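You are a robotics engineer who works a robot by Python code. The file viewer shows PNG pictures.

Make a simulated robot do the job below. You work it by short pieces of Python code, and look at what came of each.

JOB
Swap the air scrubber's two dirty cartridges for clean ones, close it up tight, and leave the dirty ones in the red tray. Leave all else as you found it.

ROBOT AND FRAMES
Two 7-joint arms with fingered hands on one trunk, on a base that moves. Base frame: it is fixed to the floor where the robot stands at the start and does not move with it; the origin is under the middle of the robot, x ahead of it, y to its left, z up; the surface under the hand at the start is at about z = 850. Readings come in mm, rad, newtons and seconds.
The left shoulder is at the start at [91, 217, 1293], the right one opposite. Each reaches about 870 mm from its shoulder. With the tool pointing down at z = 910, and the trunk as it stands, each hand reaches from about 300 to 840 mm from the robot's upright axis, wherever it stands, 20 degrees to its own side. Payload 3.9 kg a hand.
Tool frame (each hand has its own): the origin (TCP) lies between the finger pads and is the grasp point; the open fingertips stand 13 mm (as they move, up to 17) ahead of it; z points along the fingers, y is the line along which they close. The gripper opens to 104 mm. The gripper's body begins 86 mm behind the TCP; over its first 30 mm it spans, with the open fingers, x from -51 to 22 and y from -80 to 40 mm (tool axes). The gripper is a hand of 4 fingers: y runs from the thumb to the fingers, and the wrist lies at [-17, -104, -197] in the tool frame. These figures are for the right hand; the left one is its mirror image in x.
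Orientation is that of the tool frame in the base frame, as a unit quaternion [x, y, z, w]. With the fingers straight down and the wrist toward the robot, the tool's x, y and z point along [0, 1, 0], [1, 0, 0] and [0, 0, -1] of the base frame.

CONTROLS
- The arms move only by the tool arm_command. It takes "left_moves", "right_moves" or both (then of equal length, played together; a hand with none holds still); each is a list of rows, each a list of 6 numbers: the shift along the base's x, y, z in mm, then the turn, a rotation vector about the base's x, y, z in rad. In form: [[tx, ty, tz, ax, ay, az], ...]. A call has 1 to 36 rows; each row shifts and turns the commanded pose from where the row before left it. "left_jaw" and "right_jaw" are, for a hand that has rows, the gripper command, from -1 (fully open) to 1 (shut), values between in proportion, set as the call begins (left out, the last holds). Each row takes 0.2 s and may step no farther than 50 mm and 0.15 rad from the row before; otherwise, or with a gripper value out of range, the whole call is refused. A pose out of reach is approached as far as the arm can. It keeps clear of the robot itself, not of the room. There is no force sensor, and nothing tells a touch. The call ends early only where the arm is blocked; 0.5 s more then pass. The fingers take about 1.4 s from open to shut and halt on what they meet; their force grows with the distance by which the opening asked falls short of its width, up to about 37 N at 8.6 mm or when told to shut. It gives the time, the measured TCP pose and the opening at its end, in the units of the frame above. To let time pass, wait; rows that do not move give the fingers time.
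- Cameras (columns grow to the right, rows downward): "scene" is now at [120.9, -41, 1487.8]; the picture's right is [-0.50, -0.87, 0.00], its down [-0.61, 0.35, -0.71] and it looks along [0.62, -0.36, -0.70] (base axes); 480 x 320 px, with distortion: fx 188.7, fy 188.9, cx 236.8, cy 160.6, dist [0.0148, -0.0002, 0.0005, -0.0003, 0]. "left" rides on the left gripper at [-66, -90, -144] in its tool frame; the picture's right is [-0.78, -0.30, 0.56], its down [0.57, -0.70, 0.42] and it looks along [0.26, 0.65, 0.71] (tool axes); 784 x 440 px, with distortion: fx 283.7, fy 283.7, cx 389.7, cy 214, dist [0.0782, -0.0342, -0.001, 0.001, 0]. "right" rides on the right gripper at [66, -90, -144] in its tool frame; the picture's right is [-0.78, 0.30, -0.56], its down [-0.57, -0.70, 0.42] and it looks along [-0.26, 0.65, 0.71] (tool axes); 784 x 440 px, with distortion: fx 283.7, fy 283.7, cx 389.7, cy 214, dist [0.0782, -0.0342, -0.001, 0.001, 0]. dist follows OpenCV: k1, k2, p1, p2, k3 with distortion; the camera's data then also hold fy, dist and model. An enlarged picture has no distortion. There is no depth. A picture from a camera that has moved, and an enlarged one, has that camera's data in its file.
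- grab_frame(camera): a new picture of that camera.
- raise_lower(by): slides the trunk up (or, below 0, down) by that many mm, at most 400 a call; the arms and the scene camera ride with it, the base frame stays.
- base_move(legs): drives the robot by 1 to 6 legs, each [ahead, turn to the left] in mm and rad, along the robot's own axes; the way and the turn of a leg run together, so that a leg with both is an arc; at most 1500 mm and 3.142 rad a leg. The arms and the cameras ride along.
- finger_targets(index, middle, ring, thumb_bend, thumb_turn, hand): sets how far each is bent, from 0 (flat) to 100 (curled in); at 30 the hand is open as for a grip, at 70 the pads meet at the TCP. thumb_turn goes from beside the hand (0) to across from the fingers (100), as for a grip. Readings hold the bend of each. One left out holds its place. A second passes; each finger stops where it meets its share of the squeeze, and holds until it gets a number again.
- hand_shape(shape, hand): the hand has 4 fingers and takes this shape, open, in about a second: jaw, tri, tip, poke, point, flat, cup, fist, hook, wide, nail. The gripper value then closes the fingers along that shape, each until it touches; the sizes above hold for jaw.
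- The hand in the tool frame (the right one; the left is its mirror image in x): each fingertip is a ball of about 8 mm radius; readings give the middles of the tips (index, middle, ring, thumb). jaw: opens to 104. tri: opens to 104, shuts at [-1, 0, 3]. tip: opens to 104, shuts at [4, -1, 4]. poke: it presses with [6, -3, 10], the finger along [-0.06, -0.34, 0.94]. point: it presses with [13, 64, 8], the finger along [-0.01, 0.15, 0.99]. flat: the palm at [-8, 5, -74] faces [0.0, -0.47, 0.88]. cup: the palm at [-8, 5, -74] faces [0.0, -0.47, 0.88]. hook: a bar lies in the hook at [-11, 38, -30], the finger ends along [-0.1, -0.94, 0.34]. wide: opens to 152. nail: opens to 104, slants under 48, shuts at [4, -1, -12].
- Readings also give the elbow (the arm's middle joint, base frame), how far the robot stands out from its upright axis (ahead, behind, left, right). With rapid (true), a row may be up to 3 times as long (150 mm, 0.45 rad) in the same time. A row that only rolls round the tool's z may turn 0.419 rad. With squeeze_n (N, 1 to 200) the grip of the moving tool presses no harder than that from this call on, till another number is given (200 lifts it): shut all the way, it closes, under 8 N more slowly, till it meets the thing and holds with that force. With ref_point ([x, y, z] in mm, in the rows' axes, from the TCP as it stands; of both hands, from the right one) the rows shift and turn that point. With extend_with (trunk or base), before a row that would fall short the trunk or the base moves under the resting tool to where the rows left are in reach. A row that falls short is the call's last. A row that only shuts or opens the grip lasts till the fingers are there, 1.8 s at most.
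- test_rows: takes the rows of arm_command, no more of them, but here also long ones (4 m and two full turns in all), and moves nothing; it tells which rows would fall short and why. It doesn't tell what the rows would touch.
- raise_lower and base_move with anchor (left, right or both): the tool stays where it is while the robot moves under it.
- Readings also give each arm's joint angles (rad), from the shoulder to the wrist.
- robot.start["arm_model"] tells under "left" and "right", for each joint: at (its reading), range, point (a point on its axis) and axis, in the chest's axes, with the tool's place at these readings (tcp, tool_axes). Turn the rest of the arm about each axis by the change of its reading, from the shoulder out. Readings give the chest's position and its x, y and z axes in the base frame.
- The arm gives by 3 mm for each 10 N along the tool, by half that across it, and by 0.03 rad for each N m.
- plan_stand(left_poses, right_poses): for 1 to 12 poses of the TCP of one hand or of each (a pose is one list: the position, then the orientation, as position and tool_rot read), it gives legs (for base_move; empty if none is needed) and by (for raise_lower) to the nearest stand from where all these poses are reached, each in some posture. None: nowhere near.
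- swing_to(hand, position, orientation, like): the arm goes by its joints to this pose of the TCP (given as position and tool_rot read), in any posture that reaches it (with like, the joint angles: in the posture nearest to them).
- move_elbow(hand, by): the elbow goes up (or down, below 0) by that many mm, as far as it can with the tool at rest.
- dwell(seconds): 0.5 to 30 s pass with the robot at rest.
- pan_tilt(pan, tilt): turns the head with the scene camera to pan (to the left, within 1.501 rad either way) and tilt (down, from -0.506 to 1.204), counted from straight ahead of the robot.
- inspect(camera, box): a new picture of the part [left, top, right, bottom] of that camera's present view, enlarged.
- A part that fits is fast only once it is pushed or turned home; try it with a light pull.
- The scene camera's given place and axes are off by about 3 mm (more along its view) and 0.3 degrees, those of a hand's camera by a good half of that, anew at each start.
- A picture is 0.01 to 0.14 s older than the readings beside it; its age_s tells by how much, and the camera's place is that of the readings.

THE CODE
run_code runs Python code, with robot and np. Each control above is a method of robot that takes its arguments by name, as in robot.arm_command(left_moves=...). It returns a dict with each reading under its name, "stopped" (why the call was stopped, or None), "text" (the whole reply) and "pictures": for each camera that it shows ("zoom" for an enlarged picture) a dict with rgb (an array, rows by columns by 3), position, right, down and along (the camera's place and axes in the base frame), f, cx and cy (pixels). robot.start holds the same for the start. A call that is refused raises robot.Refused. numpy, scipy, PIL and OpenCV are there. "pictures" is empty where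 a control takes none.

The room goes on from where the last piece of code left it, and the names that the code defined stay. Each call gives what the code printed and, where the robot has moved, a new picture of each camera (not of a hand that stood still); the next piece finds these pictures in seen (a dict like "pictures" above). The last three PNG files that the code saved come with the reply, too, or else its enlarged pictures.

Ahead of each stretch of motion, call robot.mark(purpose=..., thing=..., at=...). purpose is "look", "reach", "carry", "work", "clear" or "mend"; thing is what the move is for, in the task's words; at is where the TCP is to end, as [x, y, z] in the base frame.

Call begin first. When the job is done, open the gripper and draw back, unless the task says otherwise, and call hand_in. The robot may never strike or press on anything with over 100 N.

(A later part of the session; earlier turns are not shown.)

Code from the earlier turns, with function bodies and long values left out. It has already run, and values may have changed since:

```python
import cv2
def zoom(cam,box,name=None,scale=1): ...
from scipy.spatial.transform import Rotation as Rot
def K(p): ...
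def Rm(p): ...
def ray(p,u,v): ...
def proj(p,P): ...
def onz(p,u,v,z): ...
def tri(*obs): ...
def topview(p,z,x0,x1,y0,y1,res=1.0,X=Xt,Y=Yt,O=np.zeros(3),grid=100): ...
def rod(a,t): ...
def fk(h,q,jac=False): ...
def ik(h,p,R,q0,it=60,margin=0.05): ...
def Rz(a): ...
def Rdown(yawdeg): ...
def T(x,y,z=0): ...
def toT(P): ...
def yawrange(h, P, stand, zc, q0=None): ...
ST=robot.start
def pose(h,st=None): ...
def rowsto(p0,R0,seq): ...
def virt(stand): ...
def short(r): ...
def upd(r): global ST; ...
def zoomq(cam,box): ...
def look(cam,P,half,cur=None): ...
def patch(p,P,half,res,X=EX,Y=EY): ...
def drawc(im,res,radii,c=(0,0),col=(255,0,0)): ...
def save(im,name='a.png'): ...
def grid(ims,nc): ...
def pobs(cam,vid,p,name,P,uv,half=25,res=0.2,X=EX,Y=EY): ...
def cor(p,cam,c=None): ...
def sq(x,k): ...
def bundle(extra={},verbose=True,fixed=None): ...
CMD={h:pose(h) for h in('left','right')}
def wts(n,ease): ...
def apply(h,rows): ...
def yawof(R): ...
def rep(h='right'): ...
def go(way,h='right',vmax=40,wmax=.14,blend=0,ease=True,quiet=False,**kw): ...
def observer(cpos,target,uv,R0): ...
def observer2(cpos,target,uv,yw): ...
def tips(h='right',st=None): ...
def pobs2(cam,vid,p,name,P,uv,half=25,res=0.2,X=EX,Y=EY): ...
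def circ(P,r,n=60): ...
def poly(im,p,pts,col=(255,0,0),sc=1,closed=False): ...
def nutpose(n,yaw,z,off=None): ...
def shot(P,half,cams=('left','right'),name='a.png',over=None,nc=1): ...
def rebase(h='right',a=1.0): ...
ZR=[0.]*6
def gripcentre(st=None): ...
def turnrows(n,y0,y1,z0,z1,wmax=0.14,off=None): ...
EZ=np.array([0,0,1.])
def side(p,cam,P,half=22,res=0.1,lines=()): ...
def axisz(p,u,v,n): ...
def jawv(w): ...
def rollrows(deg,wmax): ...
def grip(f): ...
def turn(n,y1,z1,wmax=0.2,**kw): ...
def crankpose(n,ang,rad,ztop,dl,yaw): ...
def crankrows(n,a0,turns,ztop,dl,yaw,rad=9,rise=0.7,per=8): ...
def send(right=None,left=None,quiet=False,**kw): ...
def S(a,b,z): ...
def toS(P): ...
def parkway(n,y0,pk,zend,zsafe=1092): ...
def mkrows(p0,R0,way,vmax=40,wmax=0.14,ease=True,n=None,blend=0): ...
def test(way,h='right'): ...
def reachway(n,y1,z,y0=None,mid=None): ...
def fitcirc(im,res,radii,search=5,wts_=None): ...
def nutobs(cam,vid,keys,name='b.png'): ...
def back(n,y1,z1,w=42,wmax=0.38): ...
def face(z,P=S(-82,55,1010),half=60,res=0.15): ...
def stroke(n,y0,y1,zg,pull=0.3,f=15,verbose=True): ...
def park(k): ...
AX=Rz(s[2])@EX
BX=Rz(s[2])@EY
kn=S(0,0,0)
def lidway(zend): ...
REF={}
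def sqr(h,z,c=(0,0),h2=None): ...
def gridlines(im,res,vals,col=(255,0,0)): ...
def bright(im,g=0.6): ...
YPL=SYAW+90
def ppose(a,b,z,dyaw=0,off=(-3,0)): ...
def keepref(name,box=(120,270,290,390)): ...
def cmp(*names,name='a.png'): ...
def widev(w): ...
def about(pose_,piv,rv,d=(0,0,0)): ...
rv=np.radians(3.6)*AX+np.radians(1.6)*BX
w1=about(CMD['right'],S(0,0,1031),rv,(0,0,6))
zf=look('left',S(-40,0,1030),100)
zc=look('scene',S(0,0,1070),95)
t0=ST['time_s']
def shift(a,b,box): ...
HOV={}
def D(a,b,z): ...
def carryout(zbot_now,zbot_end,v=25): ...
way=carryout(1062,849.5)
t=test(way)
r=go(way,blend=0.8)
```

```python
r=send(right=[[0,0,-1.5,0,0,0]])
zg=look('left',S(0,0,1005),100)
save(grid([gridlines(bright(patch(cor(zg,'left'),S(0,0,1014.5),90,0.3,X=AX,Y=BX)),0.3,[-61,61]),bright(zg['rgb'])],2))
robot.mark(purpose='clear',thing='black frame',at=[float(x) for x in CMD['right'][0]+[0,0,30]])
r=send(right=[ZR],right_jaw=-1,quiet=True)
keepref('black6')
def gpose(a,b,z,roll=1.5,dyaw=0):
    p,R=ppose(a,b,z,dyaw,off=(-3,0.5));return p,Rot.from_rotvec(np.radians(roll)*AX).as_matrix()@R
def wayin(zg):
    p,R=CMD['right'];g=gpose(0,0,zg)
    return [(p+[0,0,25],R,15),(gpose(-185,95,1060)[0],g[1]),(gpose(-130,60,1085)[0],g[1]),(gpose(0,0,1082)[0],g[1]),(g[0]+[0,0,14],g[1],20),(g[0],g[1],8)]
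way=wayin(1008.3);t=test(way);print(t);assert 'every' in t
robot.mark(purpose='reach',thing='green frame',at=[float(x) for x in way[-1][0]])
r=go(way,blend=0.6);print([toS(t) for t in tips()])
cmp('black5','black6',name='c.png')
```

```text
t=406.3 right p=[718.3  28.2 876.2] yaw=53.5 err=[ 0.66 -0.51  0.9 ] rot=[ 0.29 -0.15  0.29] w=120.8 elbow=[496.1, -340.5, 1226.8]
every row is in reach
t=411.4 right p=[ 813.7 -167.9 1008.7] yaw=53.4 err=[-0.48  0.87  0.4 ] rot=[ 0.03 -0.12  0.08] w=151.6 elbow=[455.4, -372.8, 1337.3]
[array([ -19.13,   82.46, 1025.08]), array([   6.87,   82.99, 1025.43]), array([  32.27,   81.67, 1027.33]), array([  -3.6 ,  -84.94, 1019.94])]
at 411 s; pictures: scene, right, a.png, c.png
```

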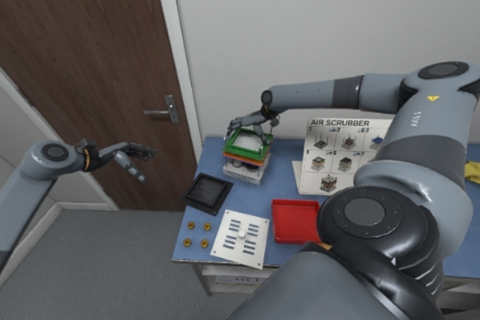

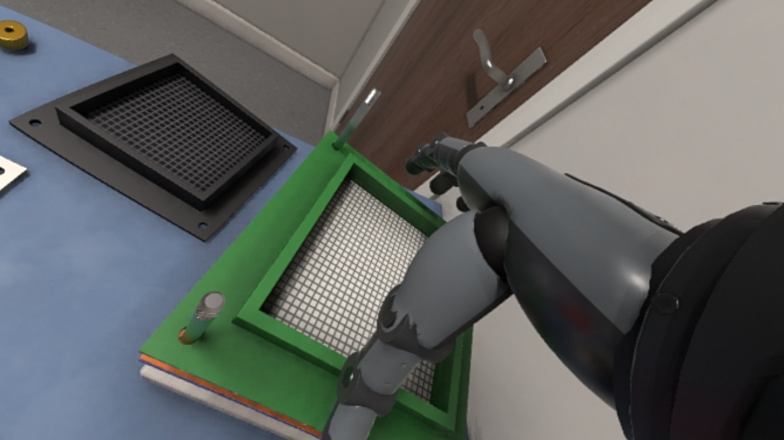

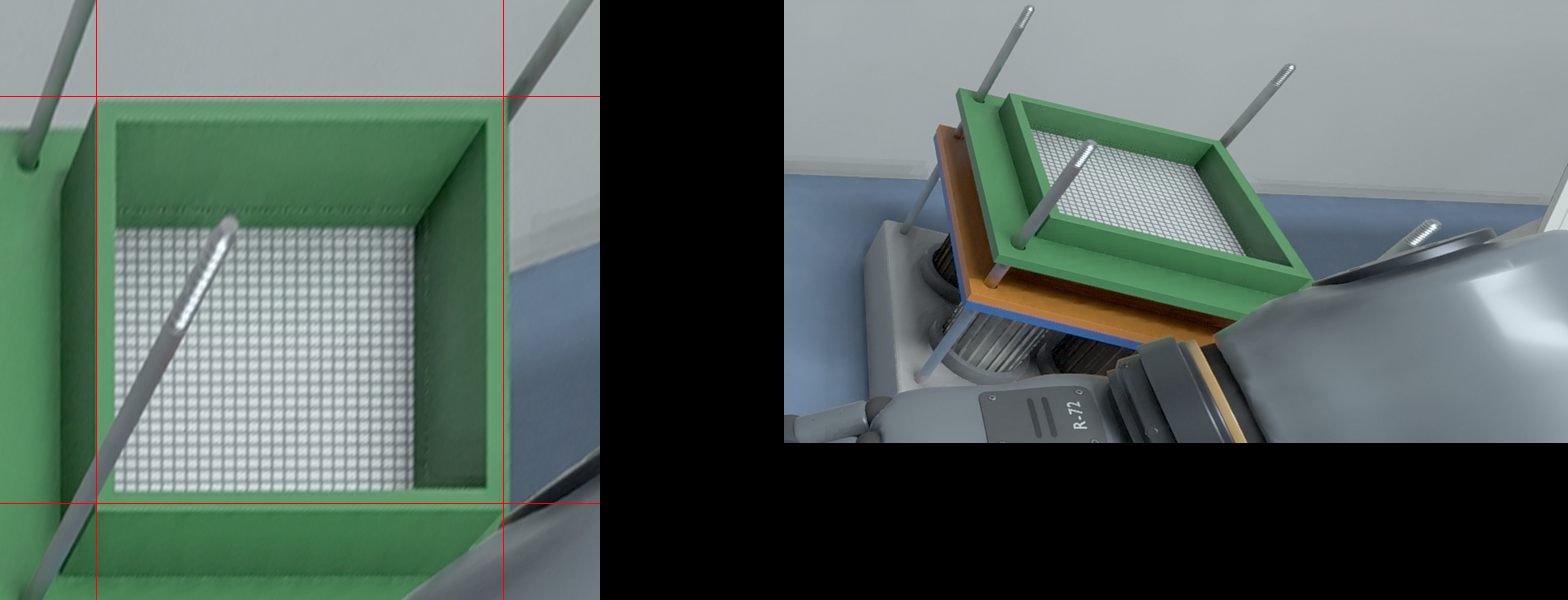

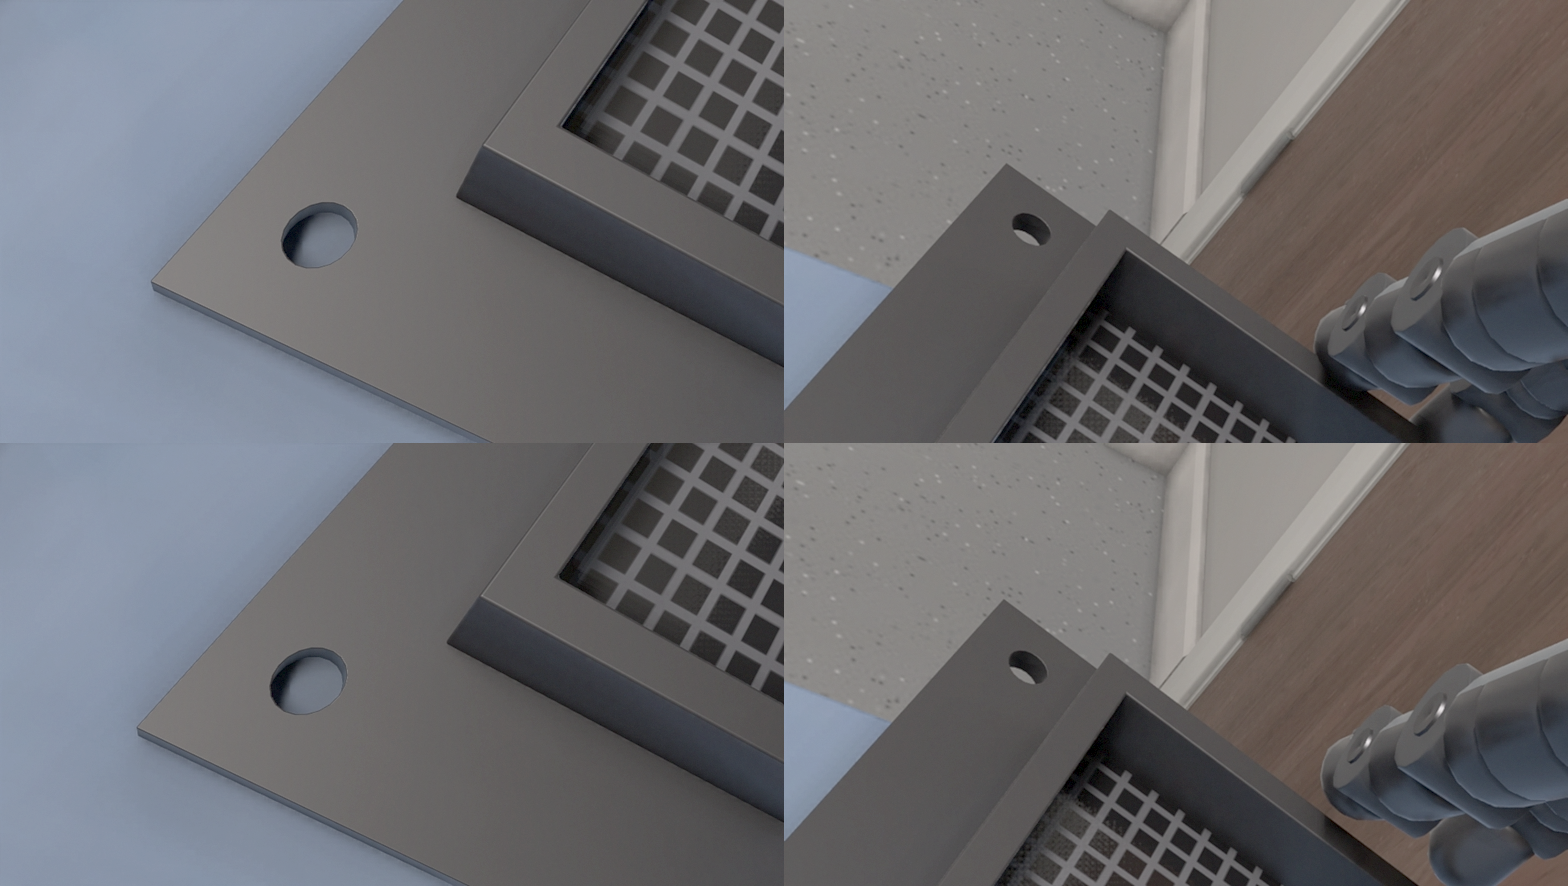

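```python
def ringgrip(nm,zc_):
    r=upd(robot.finger_targets(index=31,middle=32,ring=31,thumb_bend=42,hand='right'));rep();print(r['right_fingertips'],r['right_bend']);print([toS(t) for t in tips()])
    keepref(nm)
def views(zc_,c=(0,0)):
    zc=look('scene',S(c[0],c[1],zc_+15),95);zf=look('left',S(c[0]-40,c[1],zc_),100)
    a=gridlines(bright(patch(cor(zf,'left'),S(c[0]-82,c[1],zc_),95,0.25,X=EZ,Y=BX)),0.25,[0])
    b=bright(patch(cor(zc,'scene'),S(c[0],c[1],zc_+15),95,0.25,X=EZ,Y=BX))
    save(grid([a,b],2))
ringgrip('green0',1010);views(1010)
```

```text
t=412.7 right p=[ 814.8 -169.3 1012.4] yaw=53.7 err=[ 0.62 -0.53  4.1 ] rot=[ 0.54 -1.13  0.32] w=120.8 elbow=[453.2, -372.8, 1336.1]
[[12.8, 69.7, -2.5], [-11.2, 69.0, 0.1], [-35.0, 67.2, -2.0], [3.0, -66.1, -2.8]] [23.0, 25.0, 25.0, 0.0, 95.0]
[array([ -15.42,   68.89, 1017.93]), array([   8.61,   68.44, 1015.55]), array([  32.39,   66.68, 1017.81]), array([  -4.81,  -66.73, 1012.16])]
at 413 s; pictures: scene, right, a.png
```

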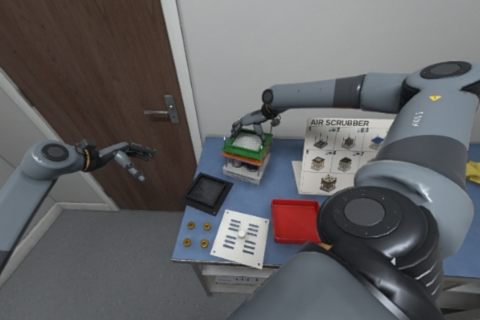

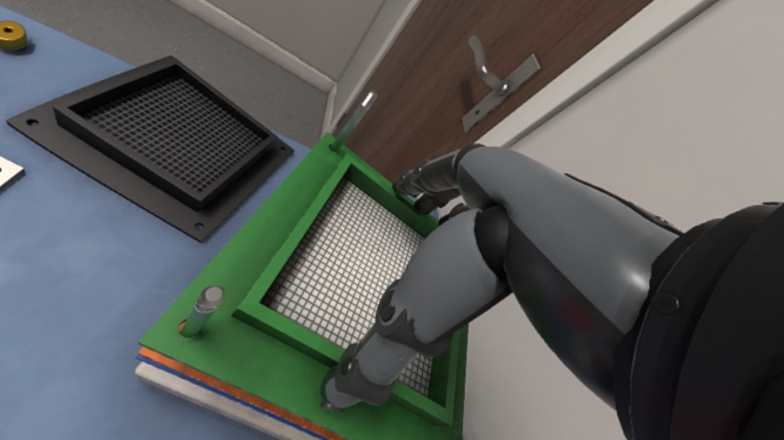

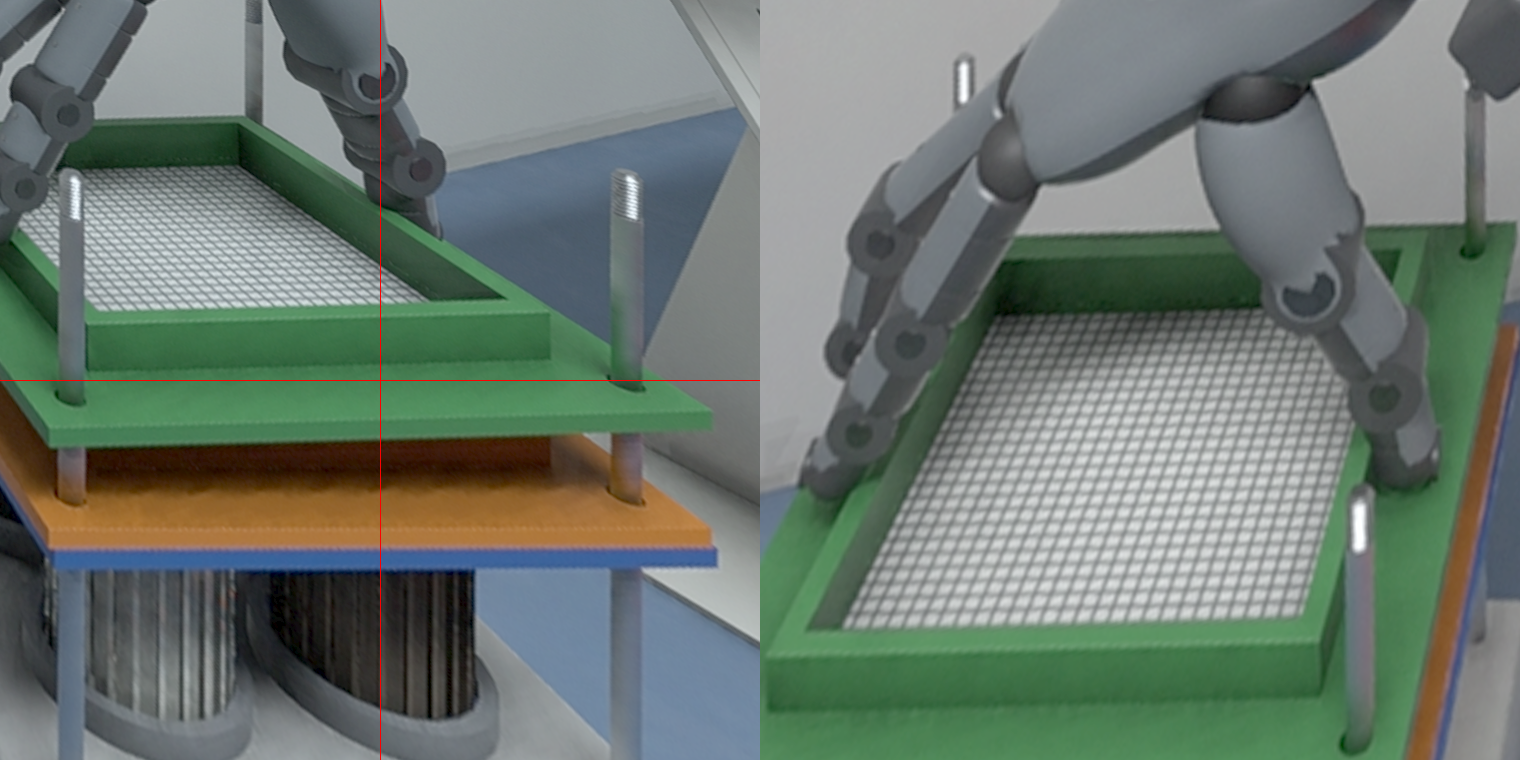

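```python
robot.mark(purpose='mend',thing='green frame',at=[float(x) for x in gpose(0,0,1005)[0]])
r=send(right=[ZR],right_jaw=-1,quiet=True)
g=gpose(0,1.0,1005.3,roll=-0.3)
r=send(right=rowsto(*CMD['right'],[g]));print([toS(t) for t in tips()])
ringgrip('green0',1010);views(1010)
```

```text
t=414.1 right p=[ 814.6 -168.2 1006.6] yaw=53.5 err=[-0.17 -0.24  1.3 ] rot=[ 0.2  -0.29  0.22] w=149.8 elbow=[458.4, -371.7, 1332.8]
[array([ -18.05,   82.94, 1021.52]), array([   7.95,   84.14, 1019.57]), array([  33.54,   84.34, 1023.82]), array([  -4.3 ,  -83.01, 1020.04])]
t=415.4 right p=[ 816.6 -167.4 1008.8] yaw=53.6 err=[1.83 0.56 3.5 ] rot=[ 0.53 -1.12  0.33] w=124.1 elbow=[457.8, -370.3, 1334.1]
[[13.0, 67.7, -1.5], [-11.4, 66.1, 2.1], [-34.7, 66.9, -1.9], [2.5, -71.3, -3.3]] [24.0, 26.0, 26.0, 0.0, 95.0]
[array([ -15.28,   69.64, 1011.11]), array([   9.16,   68.23, 1007.73]), array([  32.41,   69.11, 1011.98]), array([  -3.99,  -69.31, 1011.09])]
at 415 s; pictures: scene, right, a.png
```

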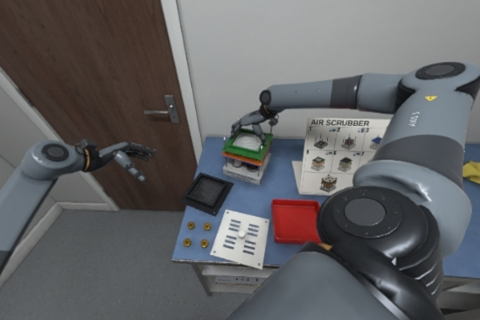

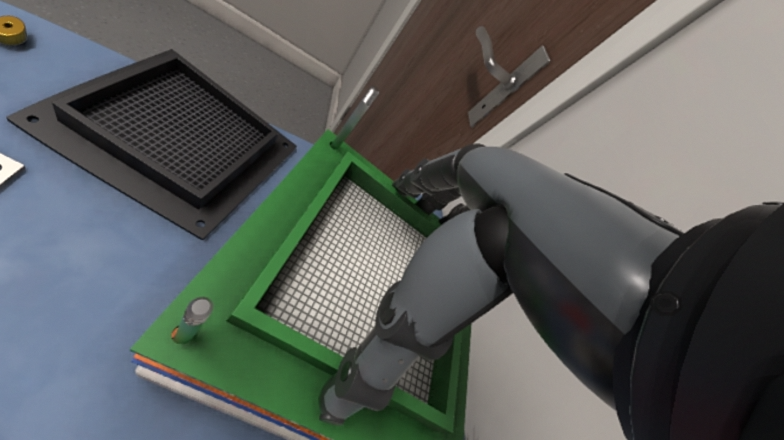

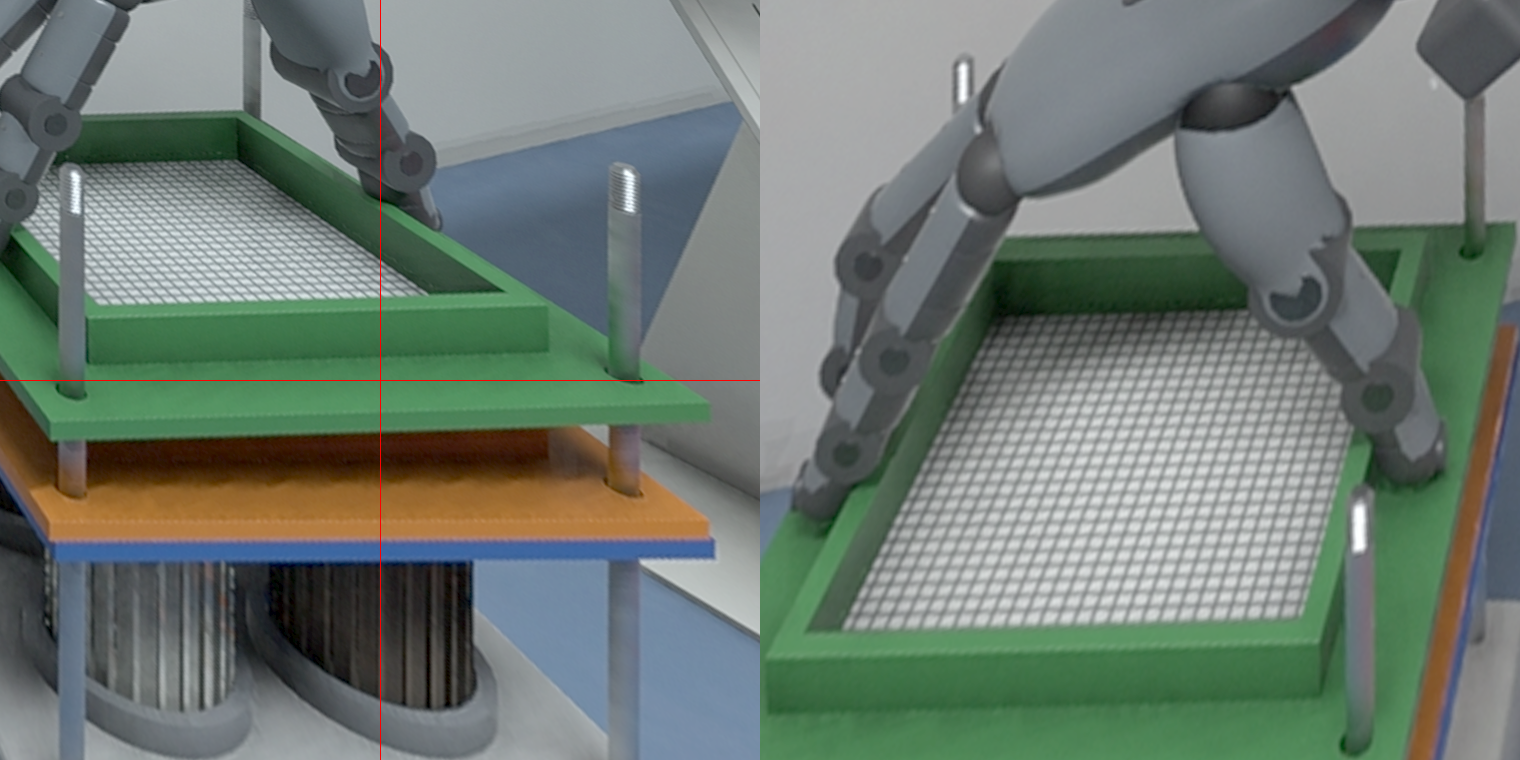

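```python
def liftlevel(zpiv,roll,pitch,dz,first=10):
    rv=np.radians(roll)*AX+np.radians(pitch)*BX
    w1=about(CMD['right'],S(0,0,zpiv),rv,(0,0,first))
    r=go([(w1[0],w1[1],4),(w1[0]+[0,0,dz-first],w1[1],6)],wmax=0.03,ease=False);print(r['right_fingertips'],r['right_bend'])
def creep(a_,b_): print(a_,b_,shift(REF[a_]['zoom']['rgb'],REF[b_]['zoom']['rgb'],(450,80,640,230)),shift(REF[a_]['zoom2']['rgb'],REF[b_]['zoom2']['rgb'],(290,230,420,340)))
robot.mark(purpose='carry',thing='green frame',at=[float(x) for x in ppose(-196,102,890)[0]])
liftlevel(1000,3.2,1.0,32);keepref('green1');creep('green0','green1');views(1030)
```

```text
t=417.3 right p=[ 816.4 -168.3 1036.7] yaw=53.5 err=[ 1.73 -0.04 -0.67] rot=[ 0.05 -0.3   0.18] w=123.4 elbow=[446.3, -375.8, 1343.7]
[[13.0, 67.7, -1.5], [-11.4, 66.1, 2.1], [-34.7, 66.9, -1.9], [2.0, -70.2, -4.7]] [24.0, 26.0, 25.0, 0.0, 95.0]
green0 green1 (np.int64(3), np.int64(1), 0.95) (np.int64(-3), np.int64(7), 0.95)
at 417 s; pictures: scene, right, a.png
```

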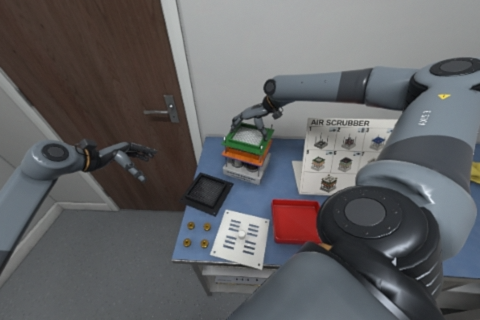

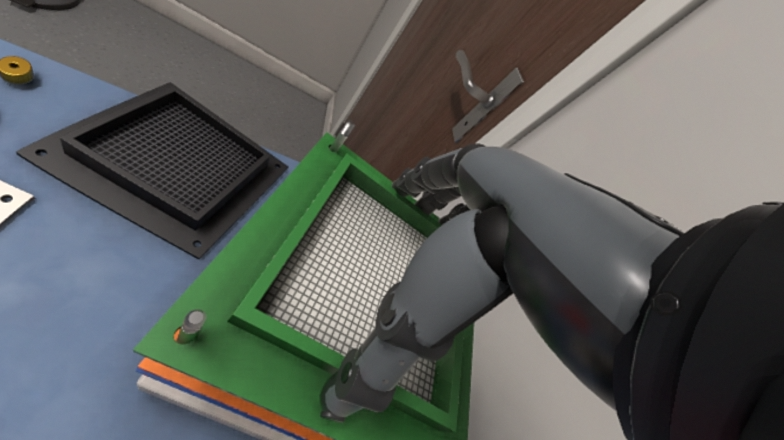

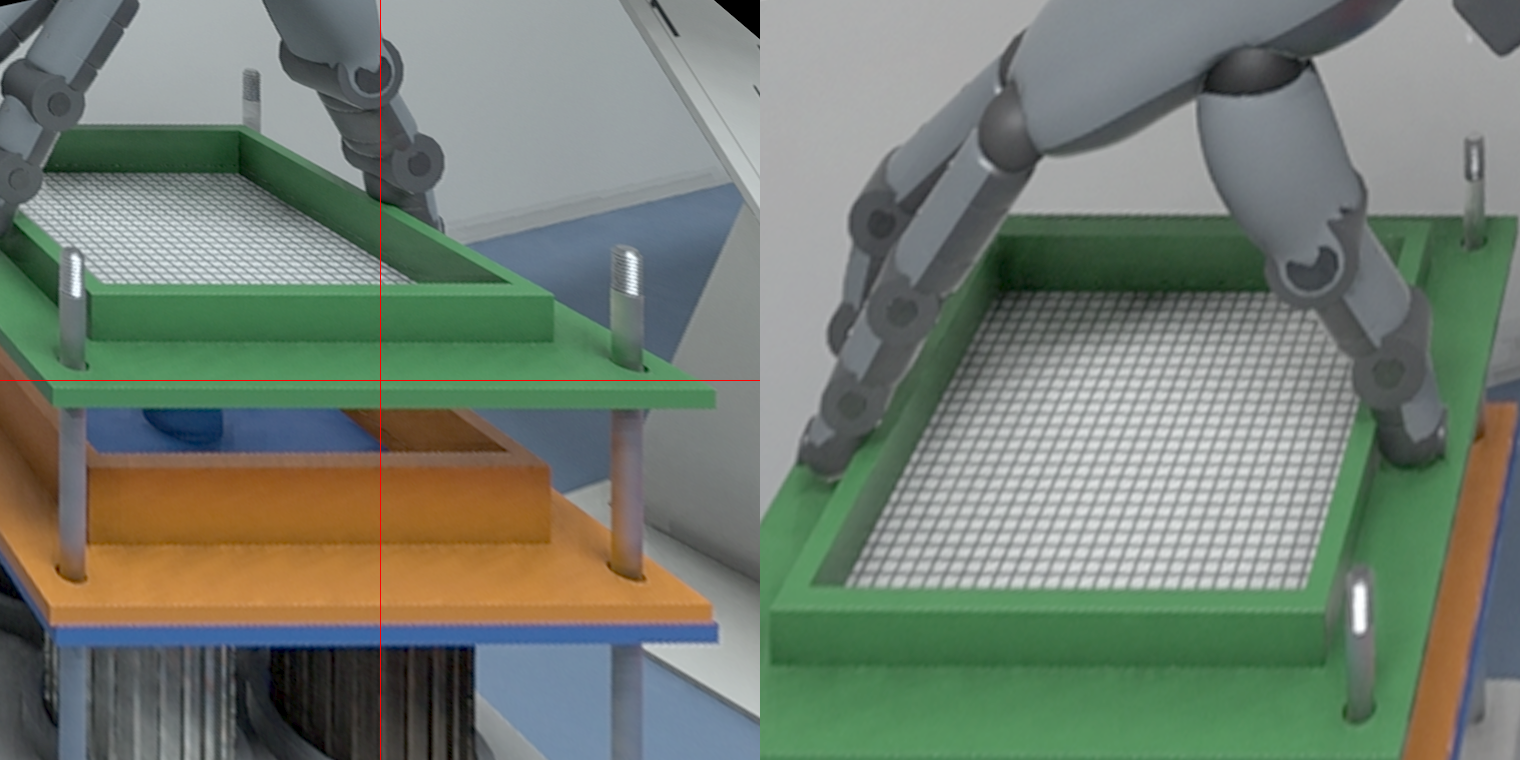

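```python
r=go([(CMD['right'][0]+[0,0,39],CMD['right'][1],6.5)]);keepref('green2');creep('green1','green2');HOV['green']=CMD['right']
way=carryout(1063,877.3);t=test(way);print(t);assert 'every' in t
r=go(way,blend=0.8);print(r['right_fingertips'],r['right_bend'])
keepref('green3');creep('green2','green3');cmp('green2','green3',name='c.png')
save(bright(look('left',S(-196,102,880),100)['rgb']))
zo=look('left',S(0,0,990),100);save(bright(zo['rgb']),'b.png')
```

```text
t=419.4 right p=[ 814.4 -167.8 1075.6] yaw=53.4 err=[-0.27  0.46 -0.77] rot=[ 0.09 -0.19  0.07] w=123.2 elbow=[437.0, -379.8, 1351.4]
green1 green2 (np.int64(-6), np.int64(-10), 0.94) (np.int64(0), np.int64(-3), 0.98)
every row is in reach
t=424.3 right p=[720.2  31.  891.4] yaw=53.4 err=[1.74 0.35 0.73] rot=[ 0.09 -0.19  0.07] w=122.9 elbow=[497.8, -339.0, 1239.5]
[[13.0, 67.7, -1.5], [-11.4, 66.1, 2.1], [-34.7, 66.9, -1.9], [3.8, -69.5, -2.2]] [24.0, 26.0, 25.0, 0.0, 95.0]
green2 green3 (np.int64(-1), np.int64(-1), 0.89) (np.int64(0), np.int64(1), 0.92)
at 424 s; pictures: scene, right, c.png, a.png, b.png
```

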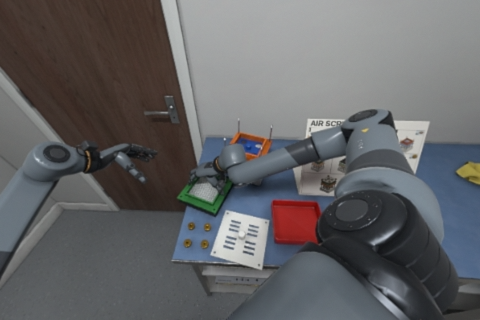

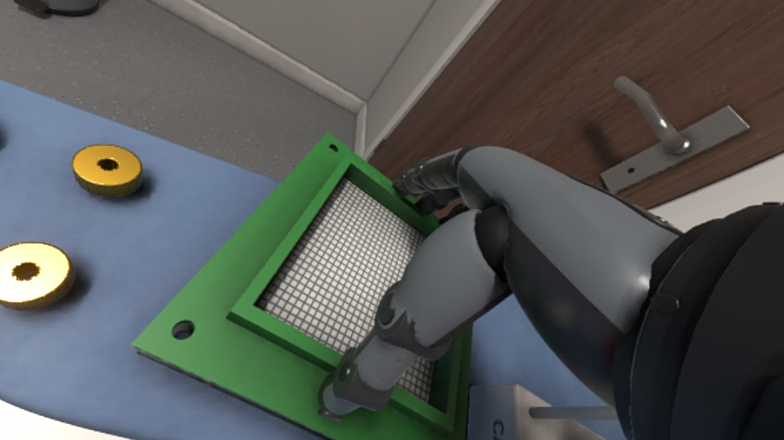

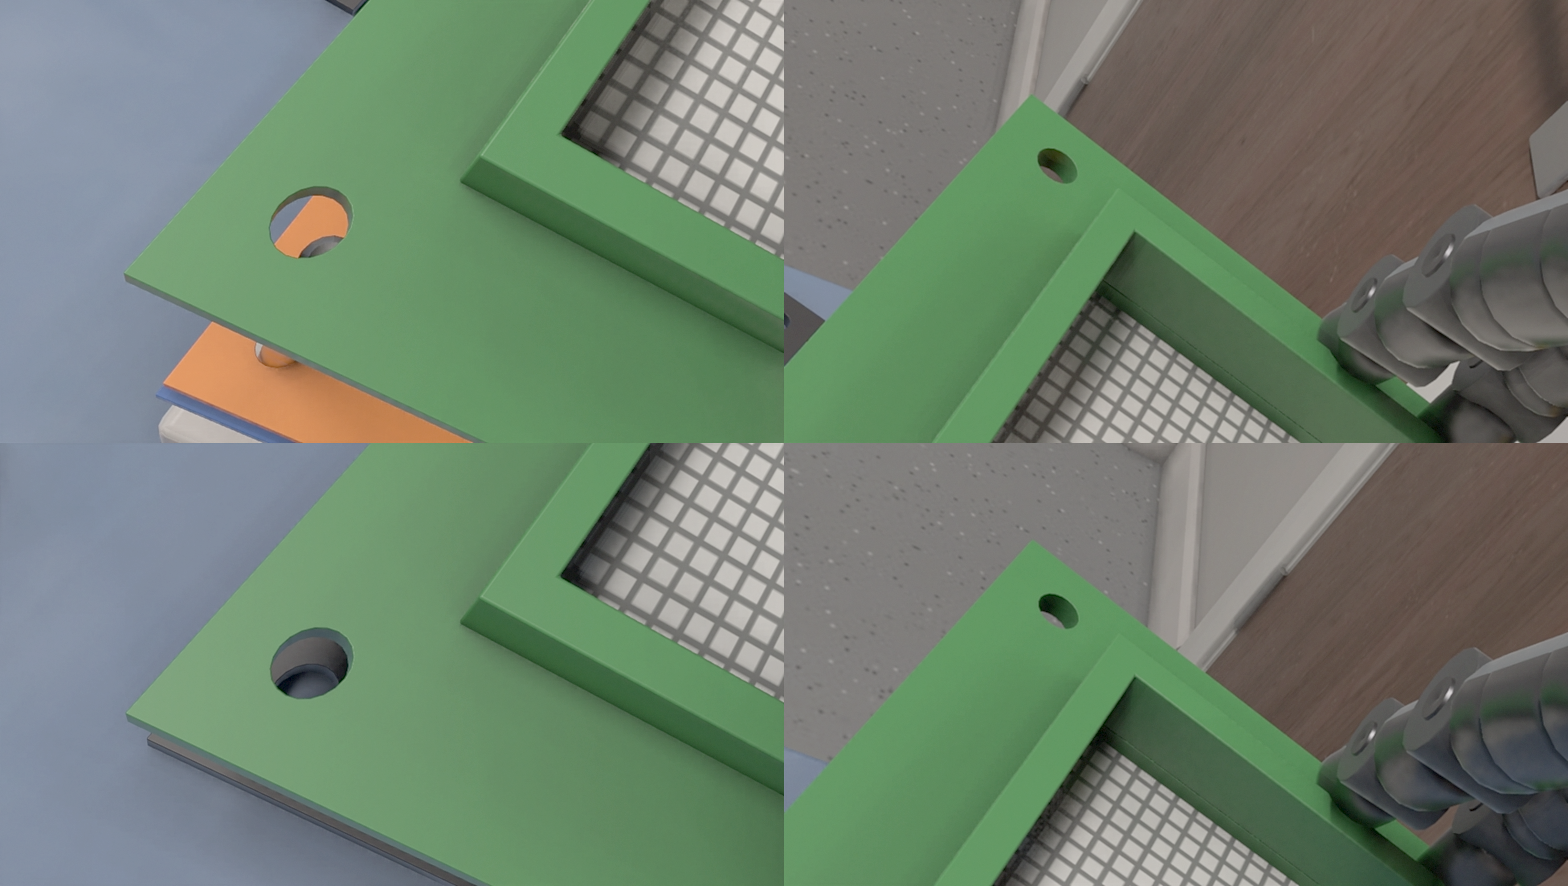

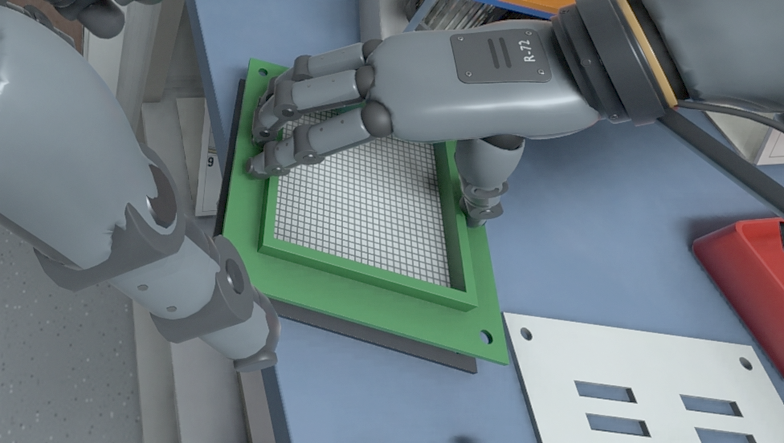

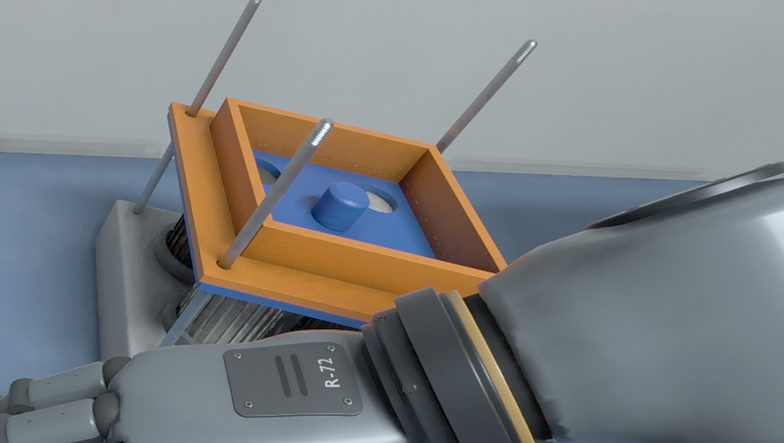

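```python
r=send(right=[[0,0,-1.5,0,0,0]])
robot.mark(purpose='clear',thing='green frame',at=[float(x) for x in CMD['right'][0]+[0,0,30]])
r=send(right=[ZR],right_jaw=-1,quiet=True);keepref('green4');creep('green3','green4')
p,R=CMD['right'];g=nutpose(kn,YPL,986)
way=[(p+[0,0,25],R,15),(gpose(-185,95,1060)[0],g[1]),(gpose(-130,60,1085)[0],g[1]),(g[0]+[0,0,96],g[1])]
t=test(way+[g]);print(t);assert 'every' in t
robot.mark(purpose='reach',thing='blue plate',at=[float(x) for x in g[0]])
r=go(way,blend=0.6)
r=upd(robot.hand_shape(shape='tri',hand='right'));rebase(a=0.3)
zs_=look('scene',S(0,0,985),90);zr_=look('right',S(0,0,985),70);zl_=look('left',S(0,0,985),90)
save(grid([drawc(bright(patch(cor(z,c),S(0,0,992),60,0.25,X=AX,Y=BX)),0.25,[10,12]) for z,c in((zs_,'scene'),(zr_,'right'),(zl_,'left'))],3))
save(grid([drawc(bright(patch(cor(z,c),S(0,0,970),60,0.25,X=AX,Y=BX)),0.25,[12]) for z,c in((zs_,'scene'),(zr_,'right'),(zl_,'left'))],3),'b.png')
```

```text
t=424.8 right p=[719.   31.7 891.2] yaw=53.4 err=[0.54 1.05 2.03] rot=[ 0.09 -0.19  0.07] w=122.9 elbow=[499.0, -341.0, 1238.7]
green3 green4 (np.int64(2), np.int64(-3), 0.99) (np.int64(1), np.int64(-3), 0.99)
every row is in reach
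t=429.1 right p=[ 816.6 -171.8 1083.7] yaw=53.4 err=[ 0.7 -1.5  1.7] rot=[-0.07 -0.22  0.11] w=151.9 elbow=[441.2, -378.2, 1354.4]
at 431 s; pictures: scene, right, a.png, b.png
```

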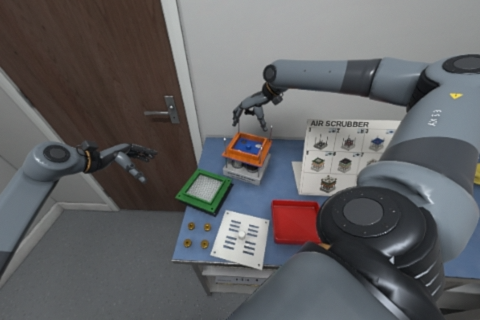

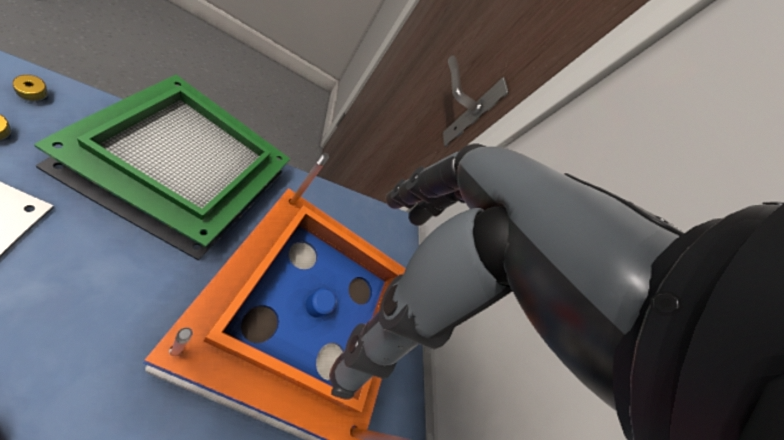

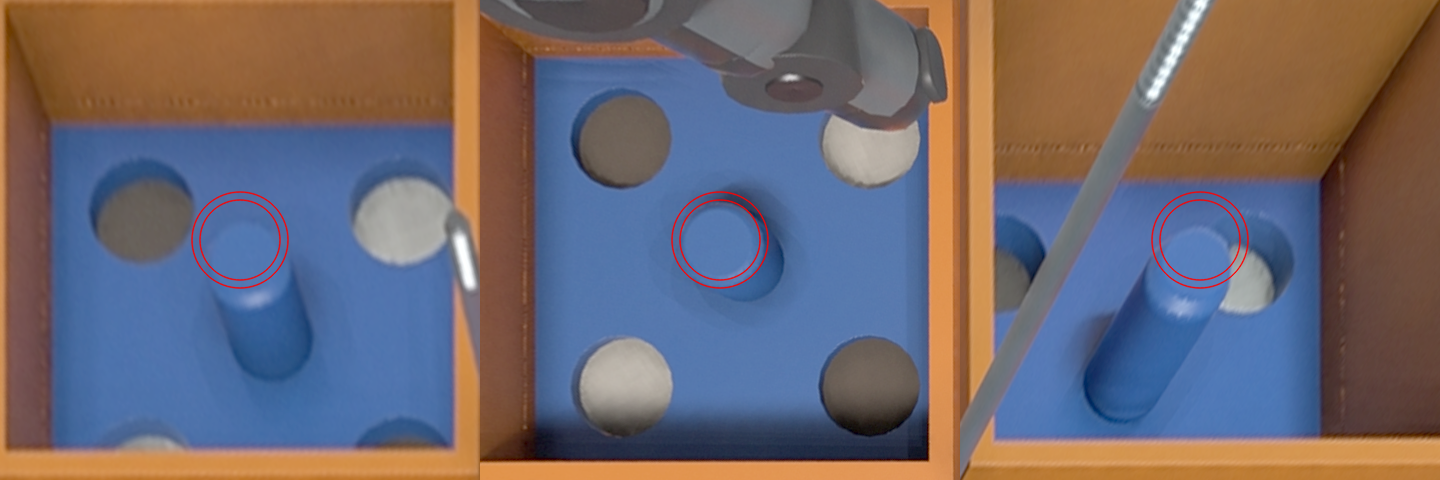

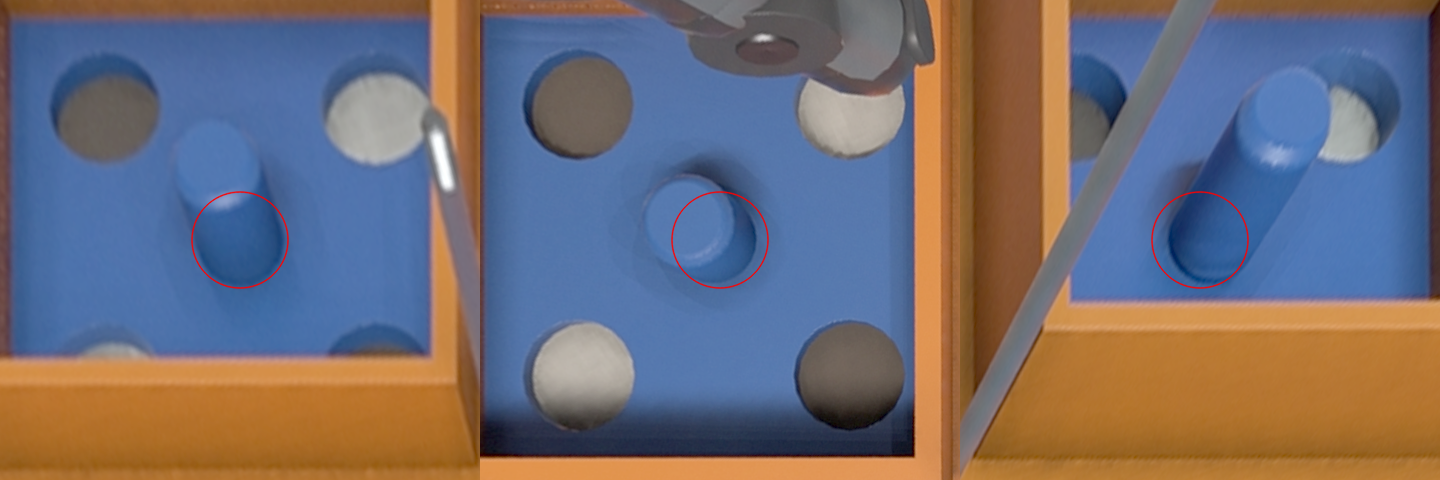

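```python
kb=S(0,0.4,0);g=nutpose(kb,YPL,984.3)
r=go([(g[0]+[0,0,35],g[1],16),(g[0],g[1],9)],right_jaw=jawv(40));print([toS(t) for t in tips()])
rebase(a=0.4)
robot.mark(purpose='carry',thing='blue plate with orange frame',at=[float(x) for x in S(-196,102,915)])
r=send(right=rowsto(*CMD['right'],[nutpose(kb,YPL,984.0)])+[ZR]*5,right_jaw=1,squeeze_n=32);print(gripcentre())
keepref('blue0')
r=send(right=[[0,0,z,0,0,0] for z in(2,4,6,6,6,4)]);print(gripcentre())
keepref('blue1');creep('blue0','blue1');views(1000);cmp('blue0','blue1',name='c.png')
```

```text
t=435.1 right p=[ 817.  -170.1  985.1] yaw=53.3 err=[ 0.86 -0.12  0.8 ] rot=[-0.07 -0.22 -0.03] w=37.0 elbow=[462.3, -368.0, 1329.4]
[array([ -9.31,  25.93, 980.4 ]), array([ 10.69,  26.31, 981.67]), array([  29.75,   -7.17, 1038.8 ]), array([ -0.04, -25.28, 982.47])]
t=436.8 right p=[ 816.7 -169.7  983.7] yaw=53.5 err=[ 0.56  0.28 -0.3 ] rot=[-0.04 -0.11  0.22] w=15.5 elbow=[466.6, -368.2, 1324.5]
(array([ 0.78, -1.1 ]), np.float64(16.817600475095702), array([4.1, 2.9, 2.4]))
t=438.9 right p=[ 815.5 -170.5 1011.4] yaw=53.4 err=[-0.64 -0.52 -0.6 ] rot=[0.11 0.33 0.08] w=10.8 elbow=[456.2, -371.5, 1334.7]
(array([0.57, 0.05]), np.float64(15.850293756400553), array([4.1, 2.9, 1. ]))
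blue0 blue1 (np.int64(8), np.int64(-16), 0.99) (np.int64(-10), np.int64(8), 1.0)
at 439 s; pictures: scene, right, a.png, c.png
```

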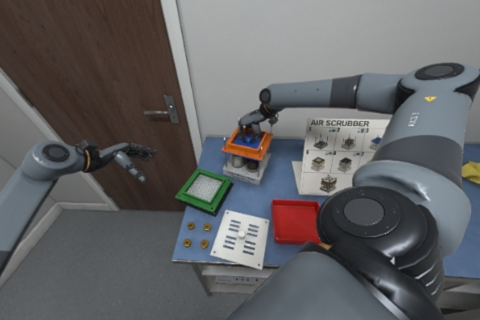

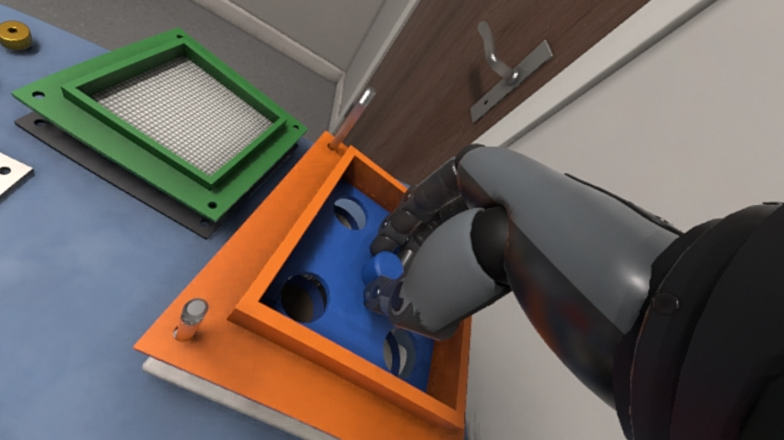

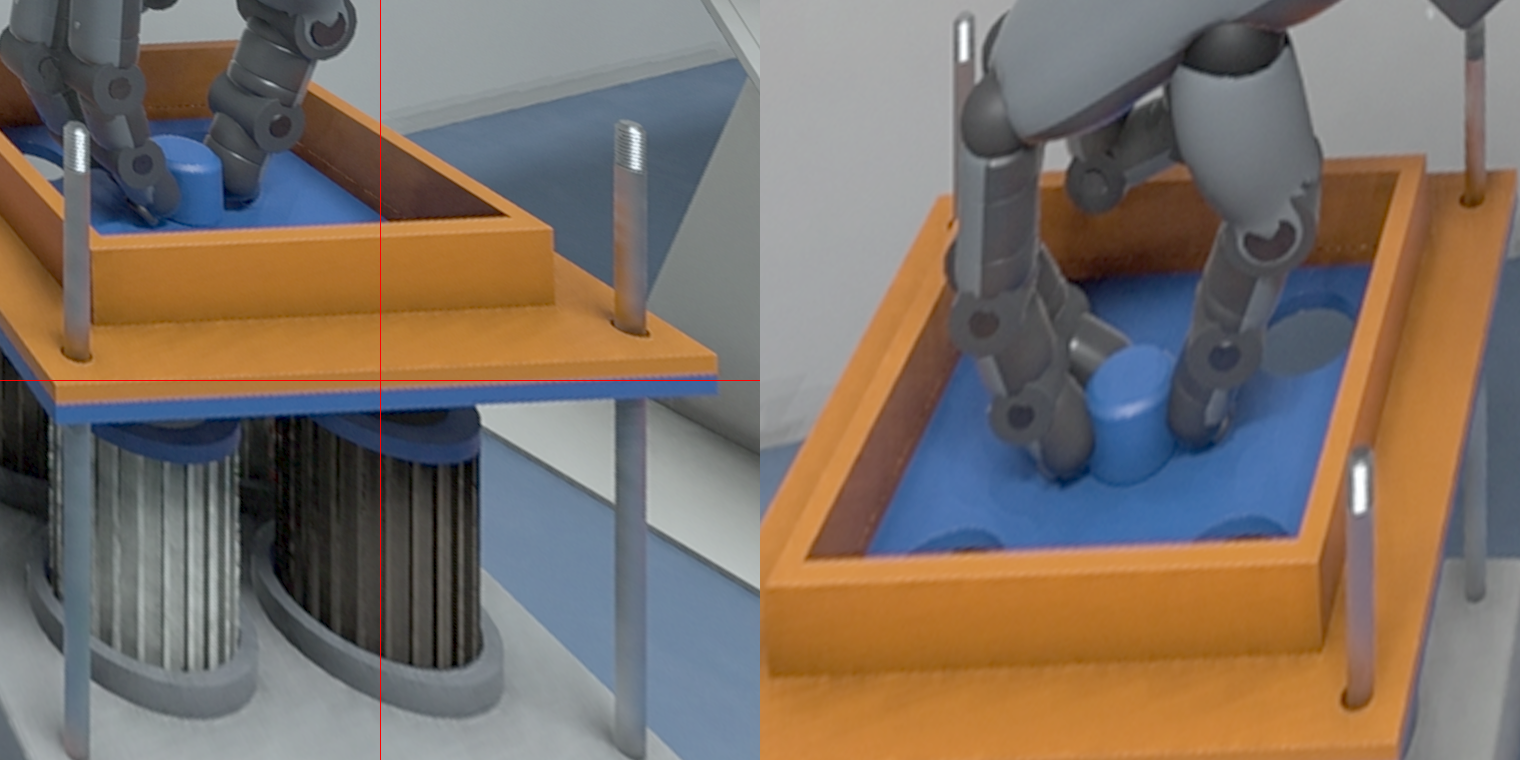

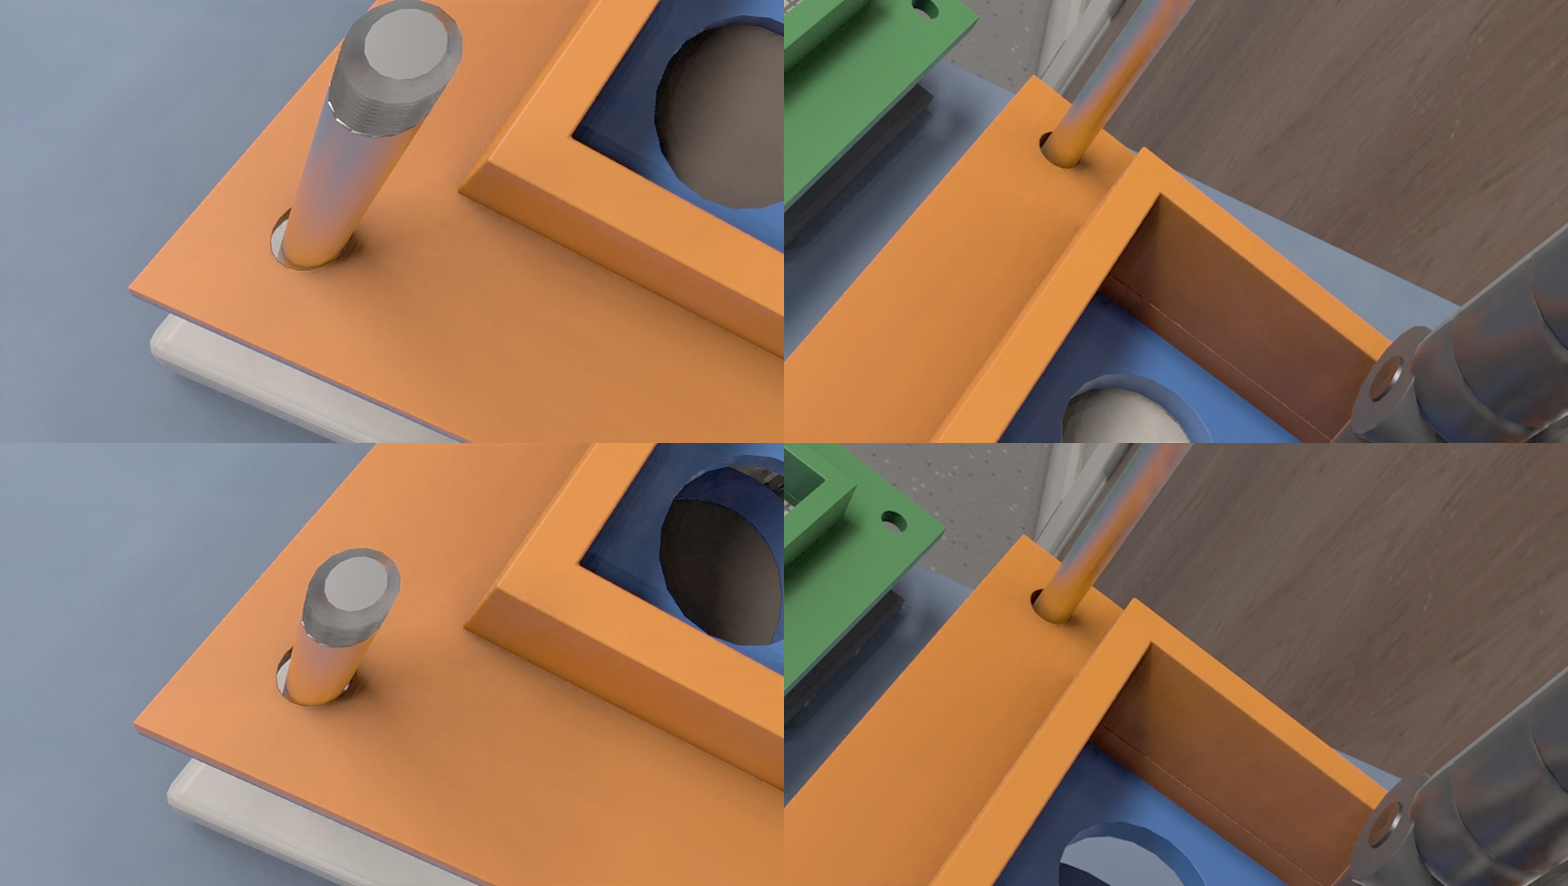

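```python
liftlevel(997,2.6,0,69,first=12);keepref('blue2');creep('blue1','blue2');HOV['blue']=CMD['right'];views(1050);cmp('blue1','blue2',name='c.png')
```

```text
t=442.6 right p=[ 815.8 -169.8 1083. ] yaw=53.6 err=[0.07 0.72 2.03] rot=[-0.02  0.14  0.33] w=10.7 elbow=[438.7, -378.0, 1356.5]
[[7.3, 14.4, 4.1], [-10.6, 11.1, 2.8], [-30.4, -4.1, -65.4], [-0.3, -15.8, 2.4]] [66.0, 69.0, 100.0, 63.0, 100.0]
blue1 blue2 (np.int64(-12), np.int64(-40), 0.96) (np.int64(13), np.int64(-1), 0.96)
at 443 s; pictures: scene, right, a.png, c.png
```

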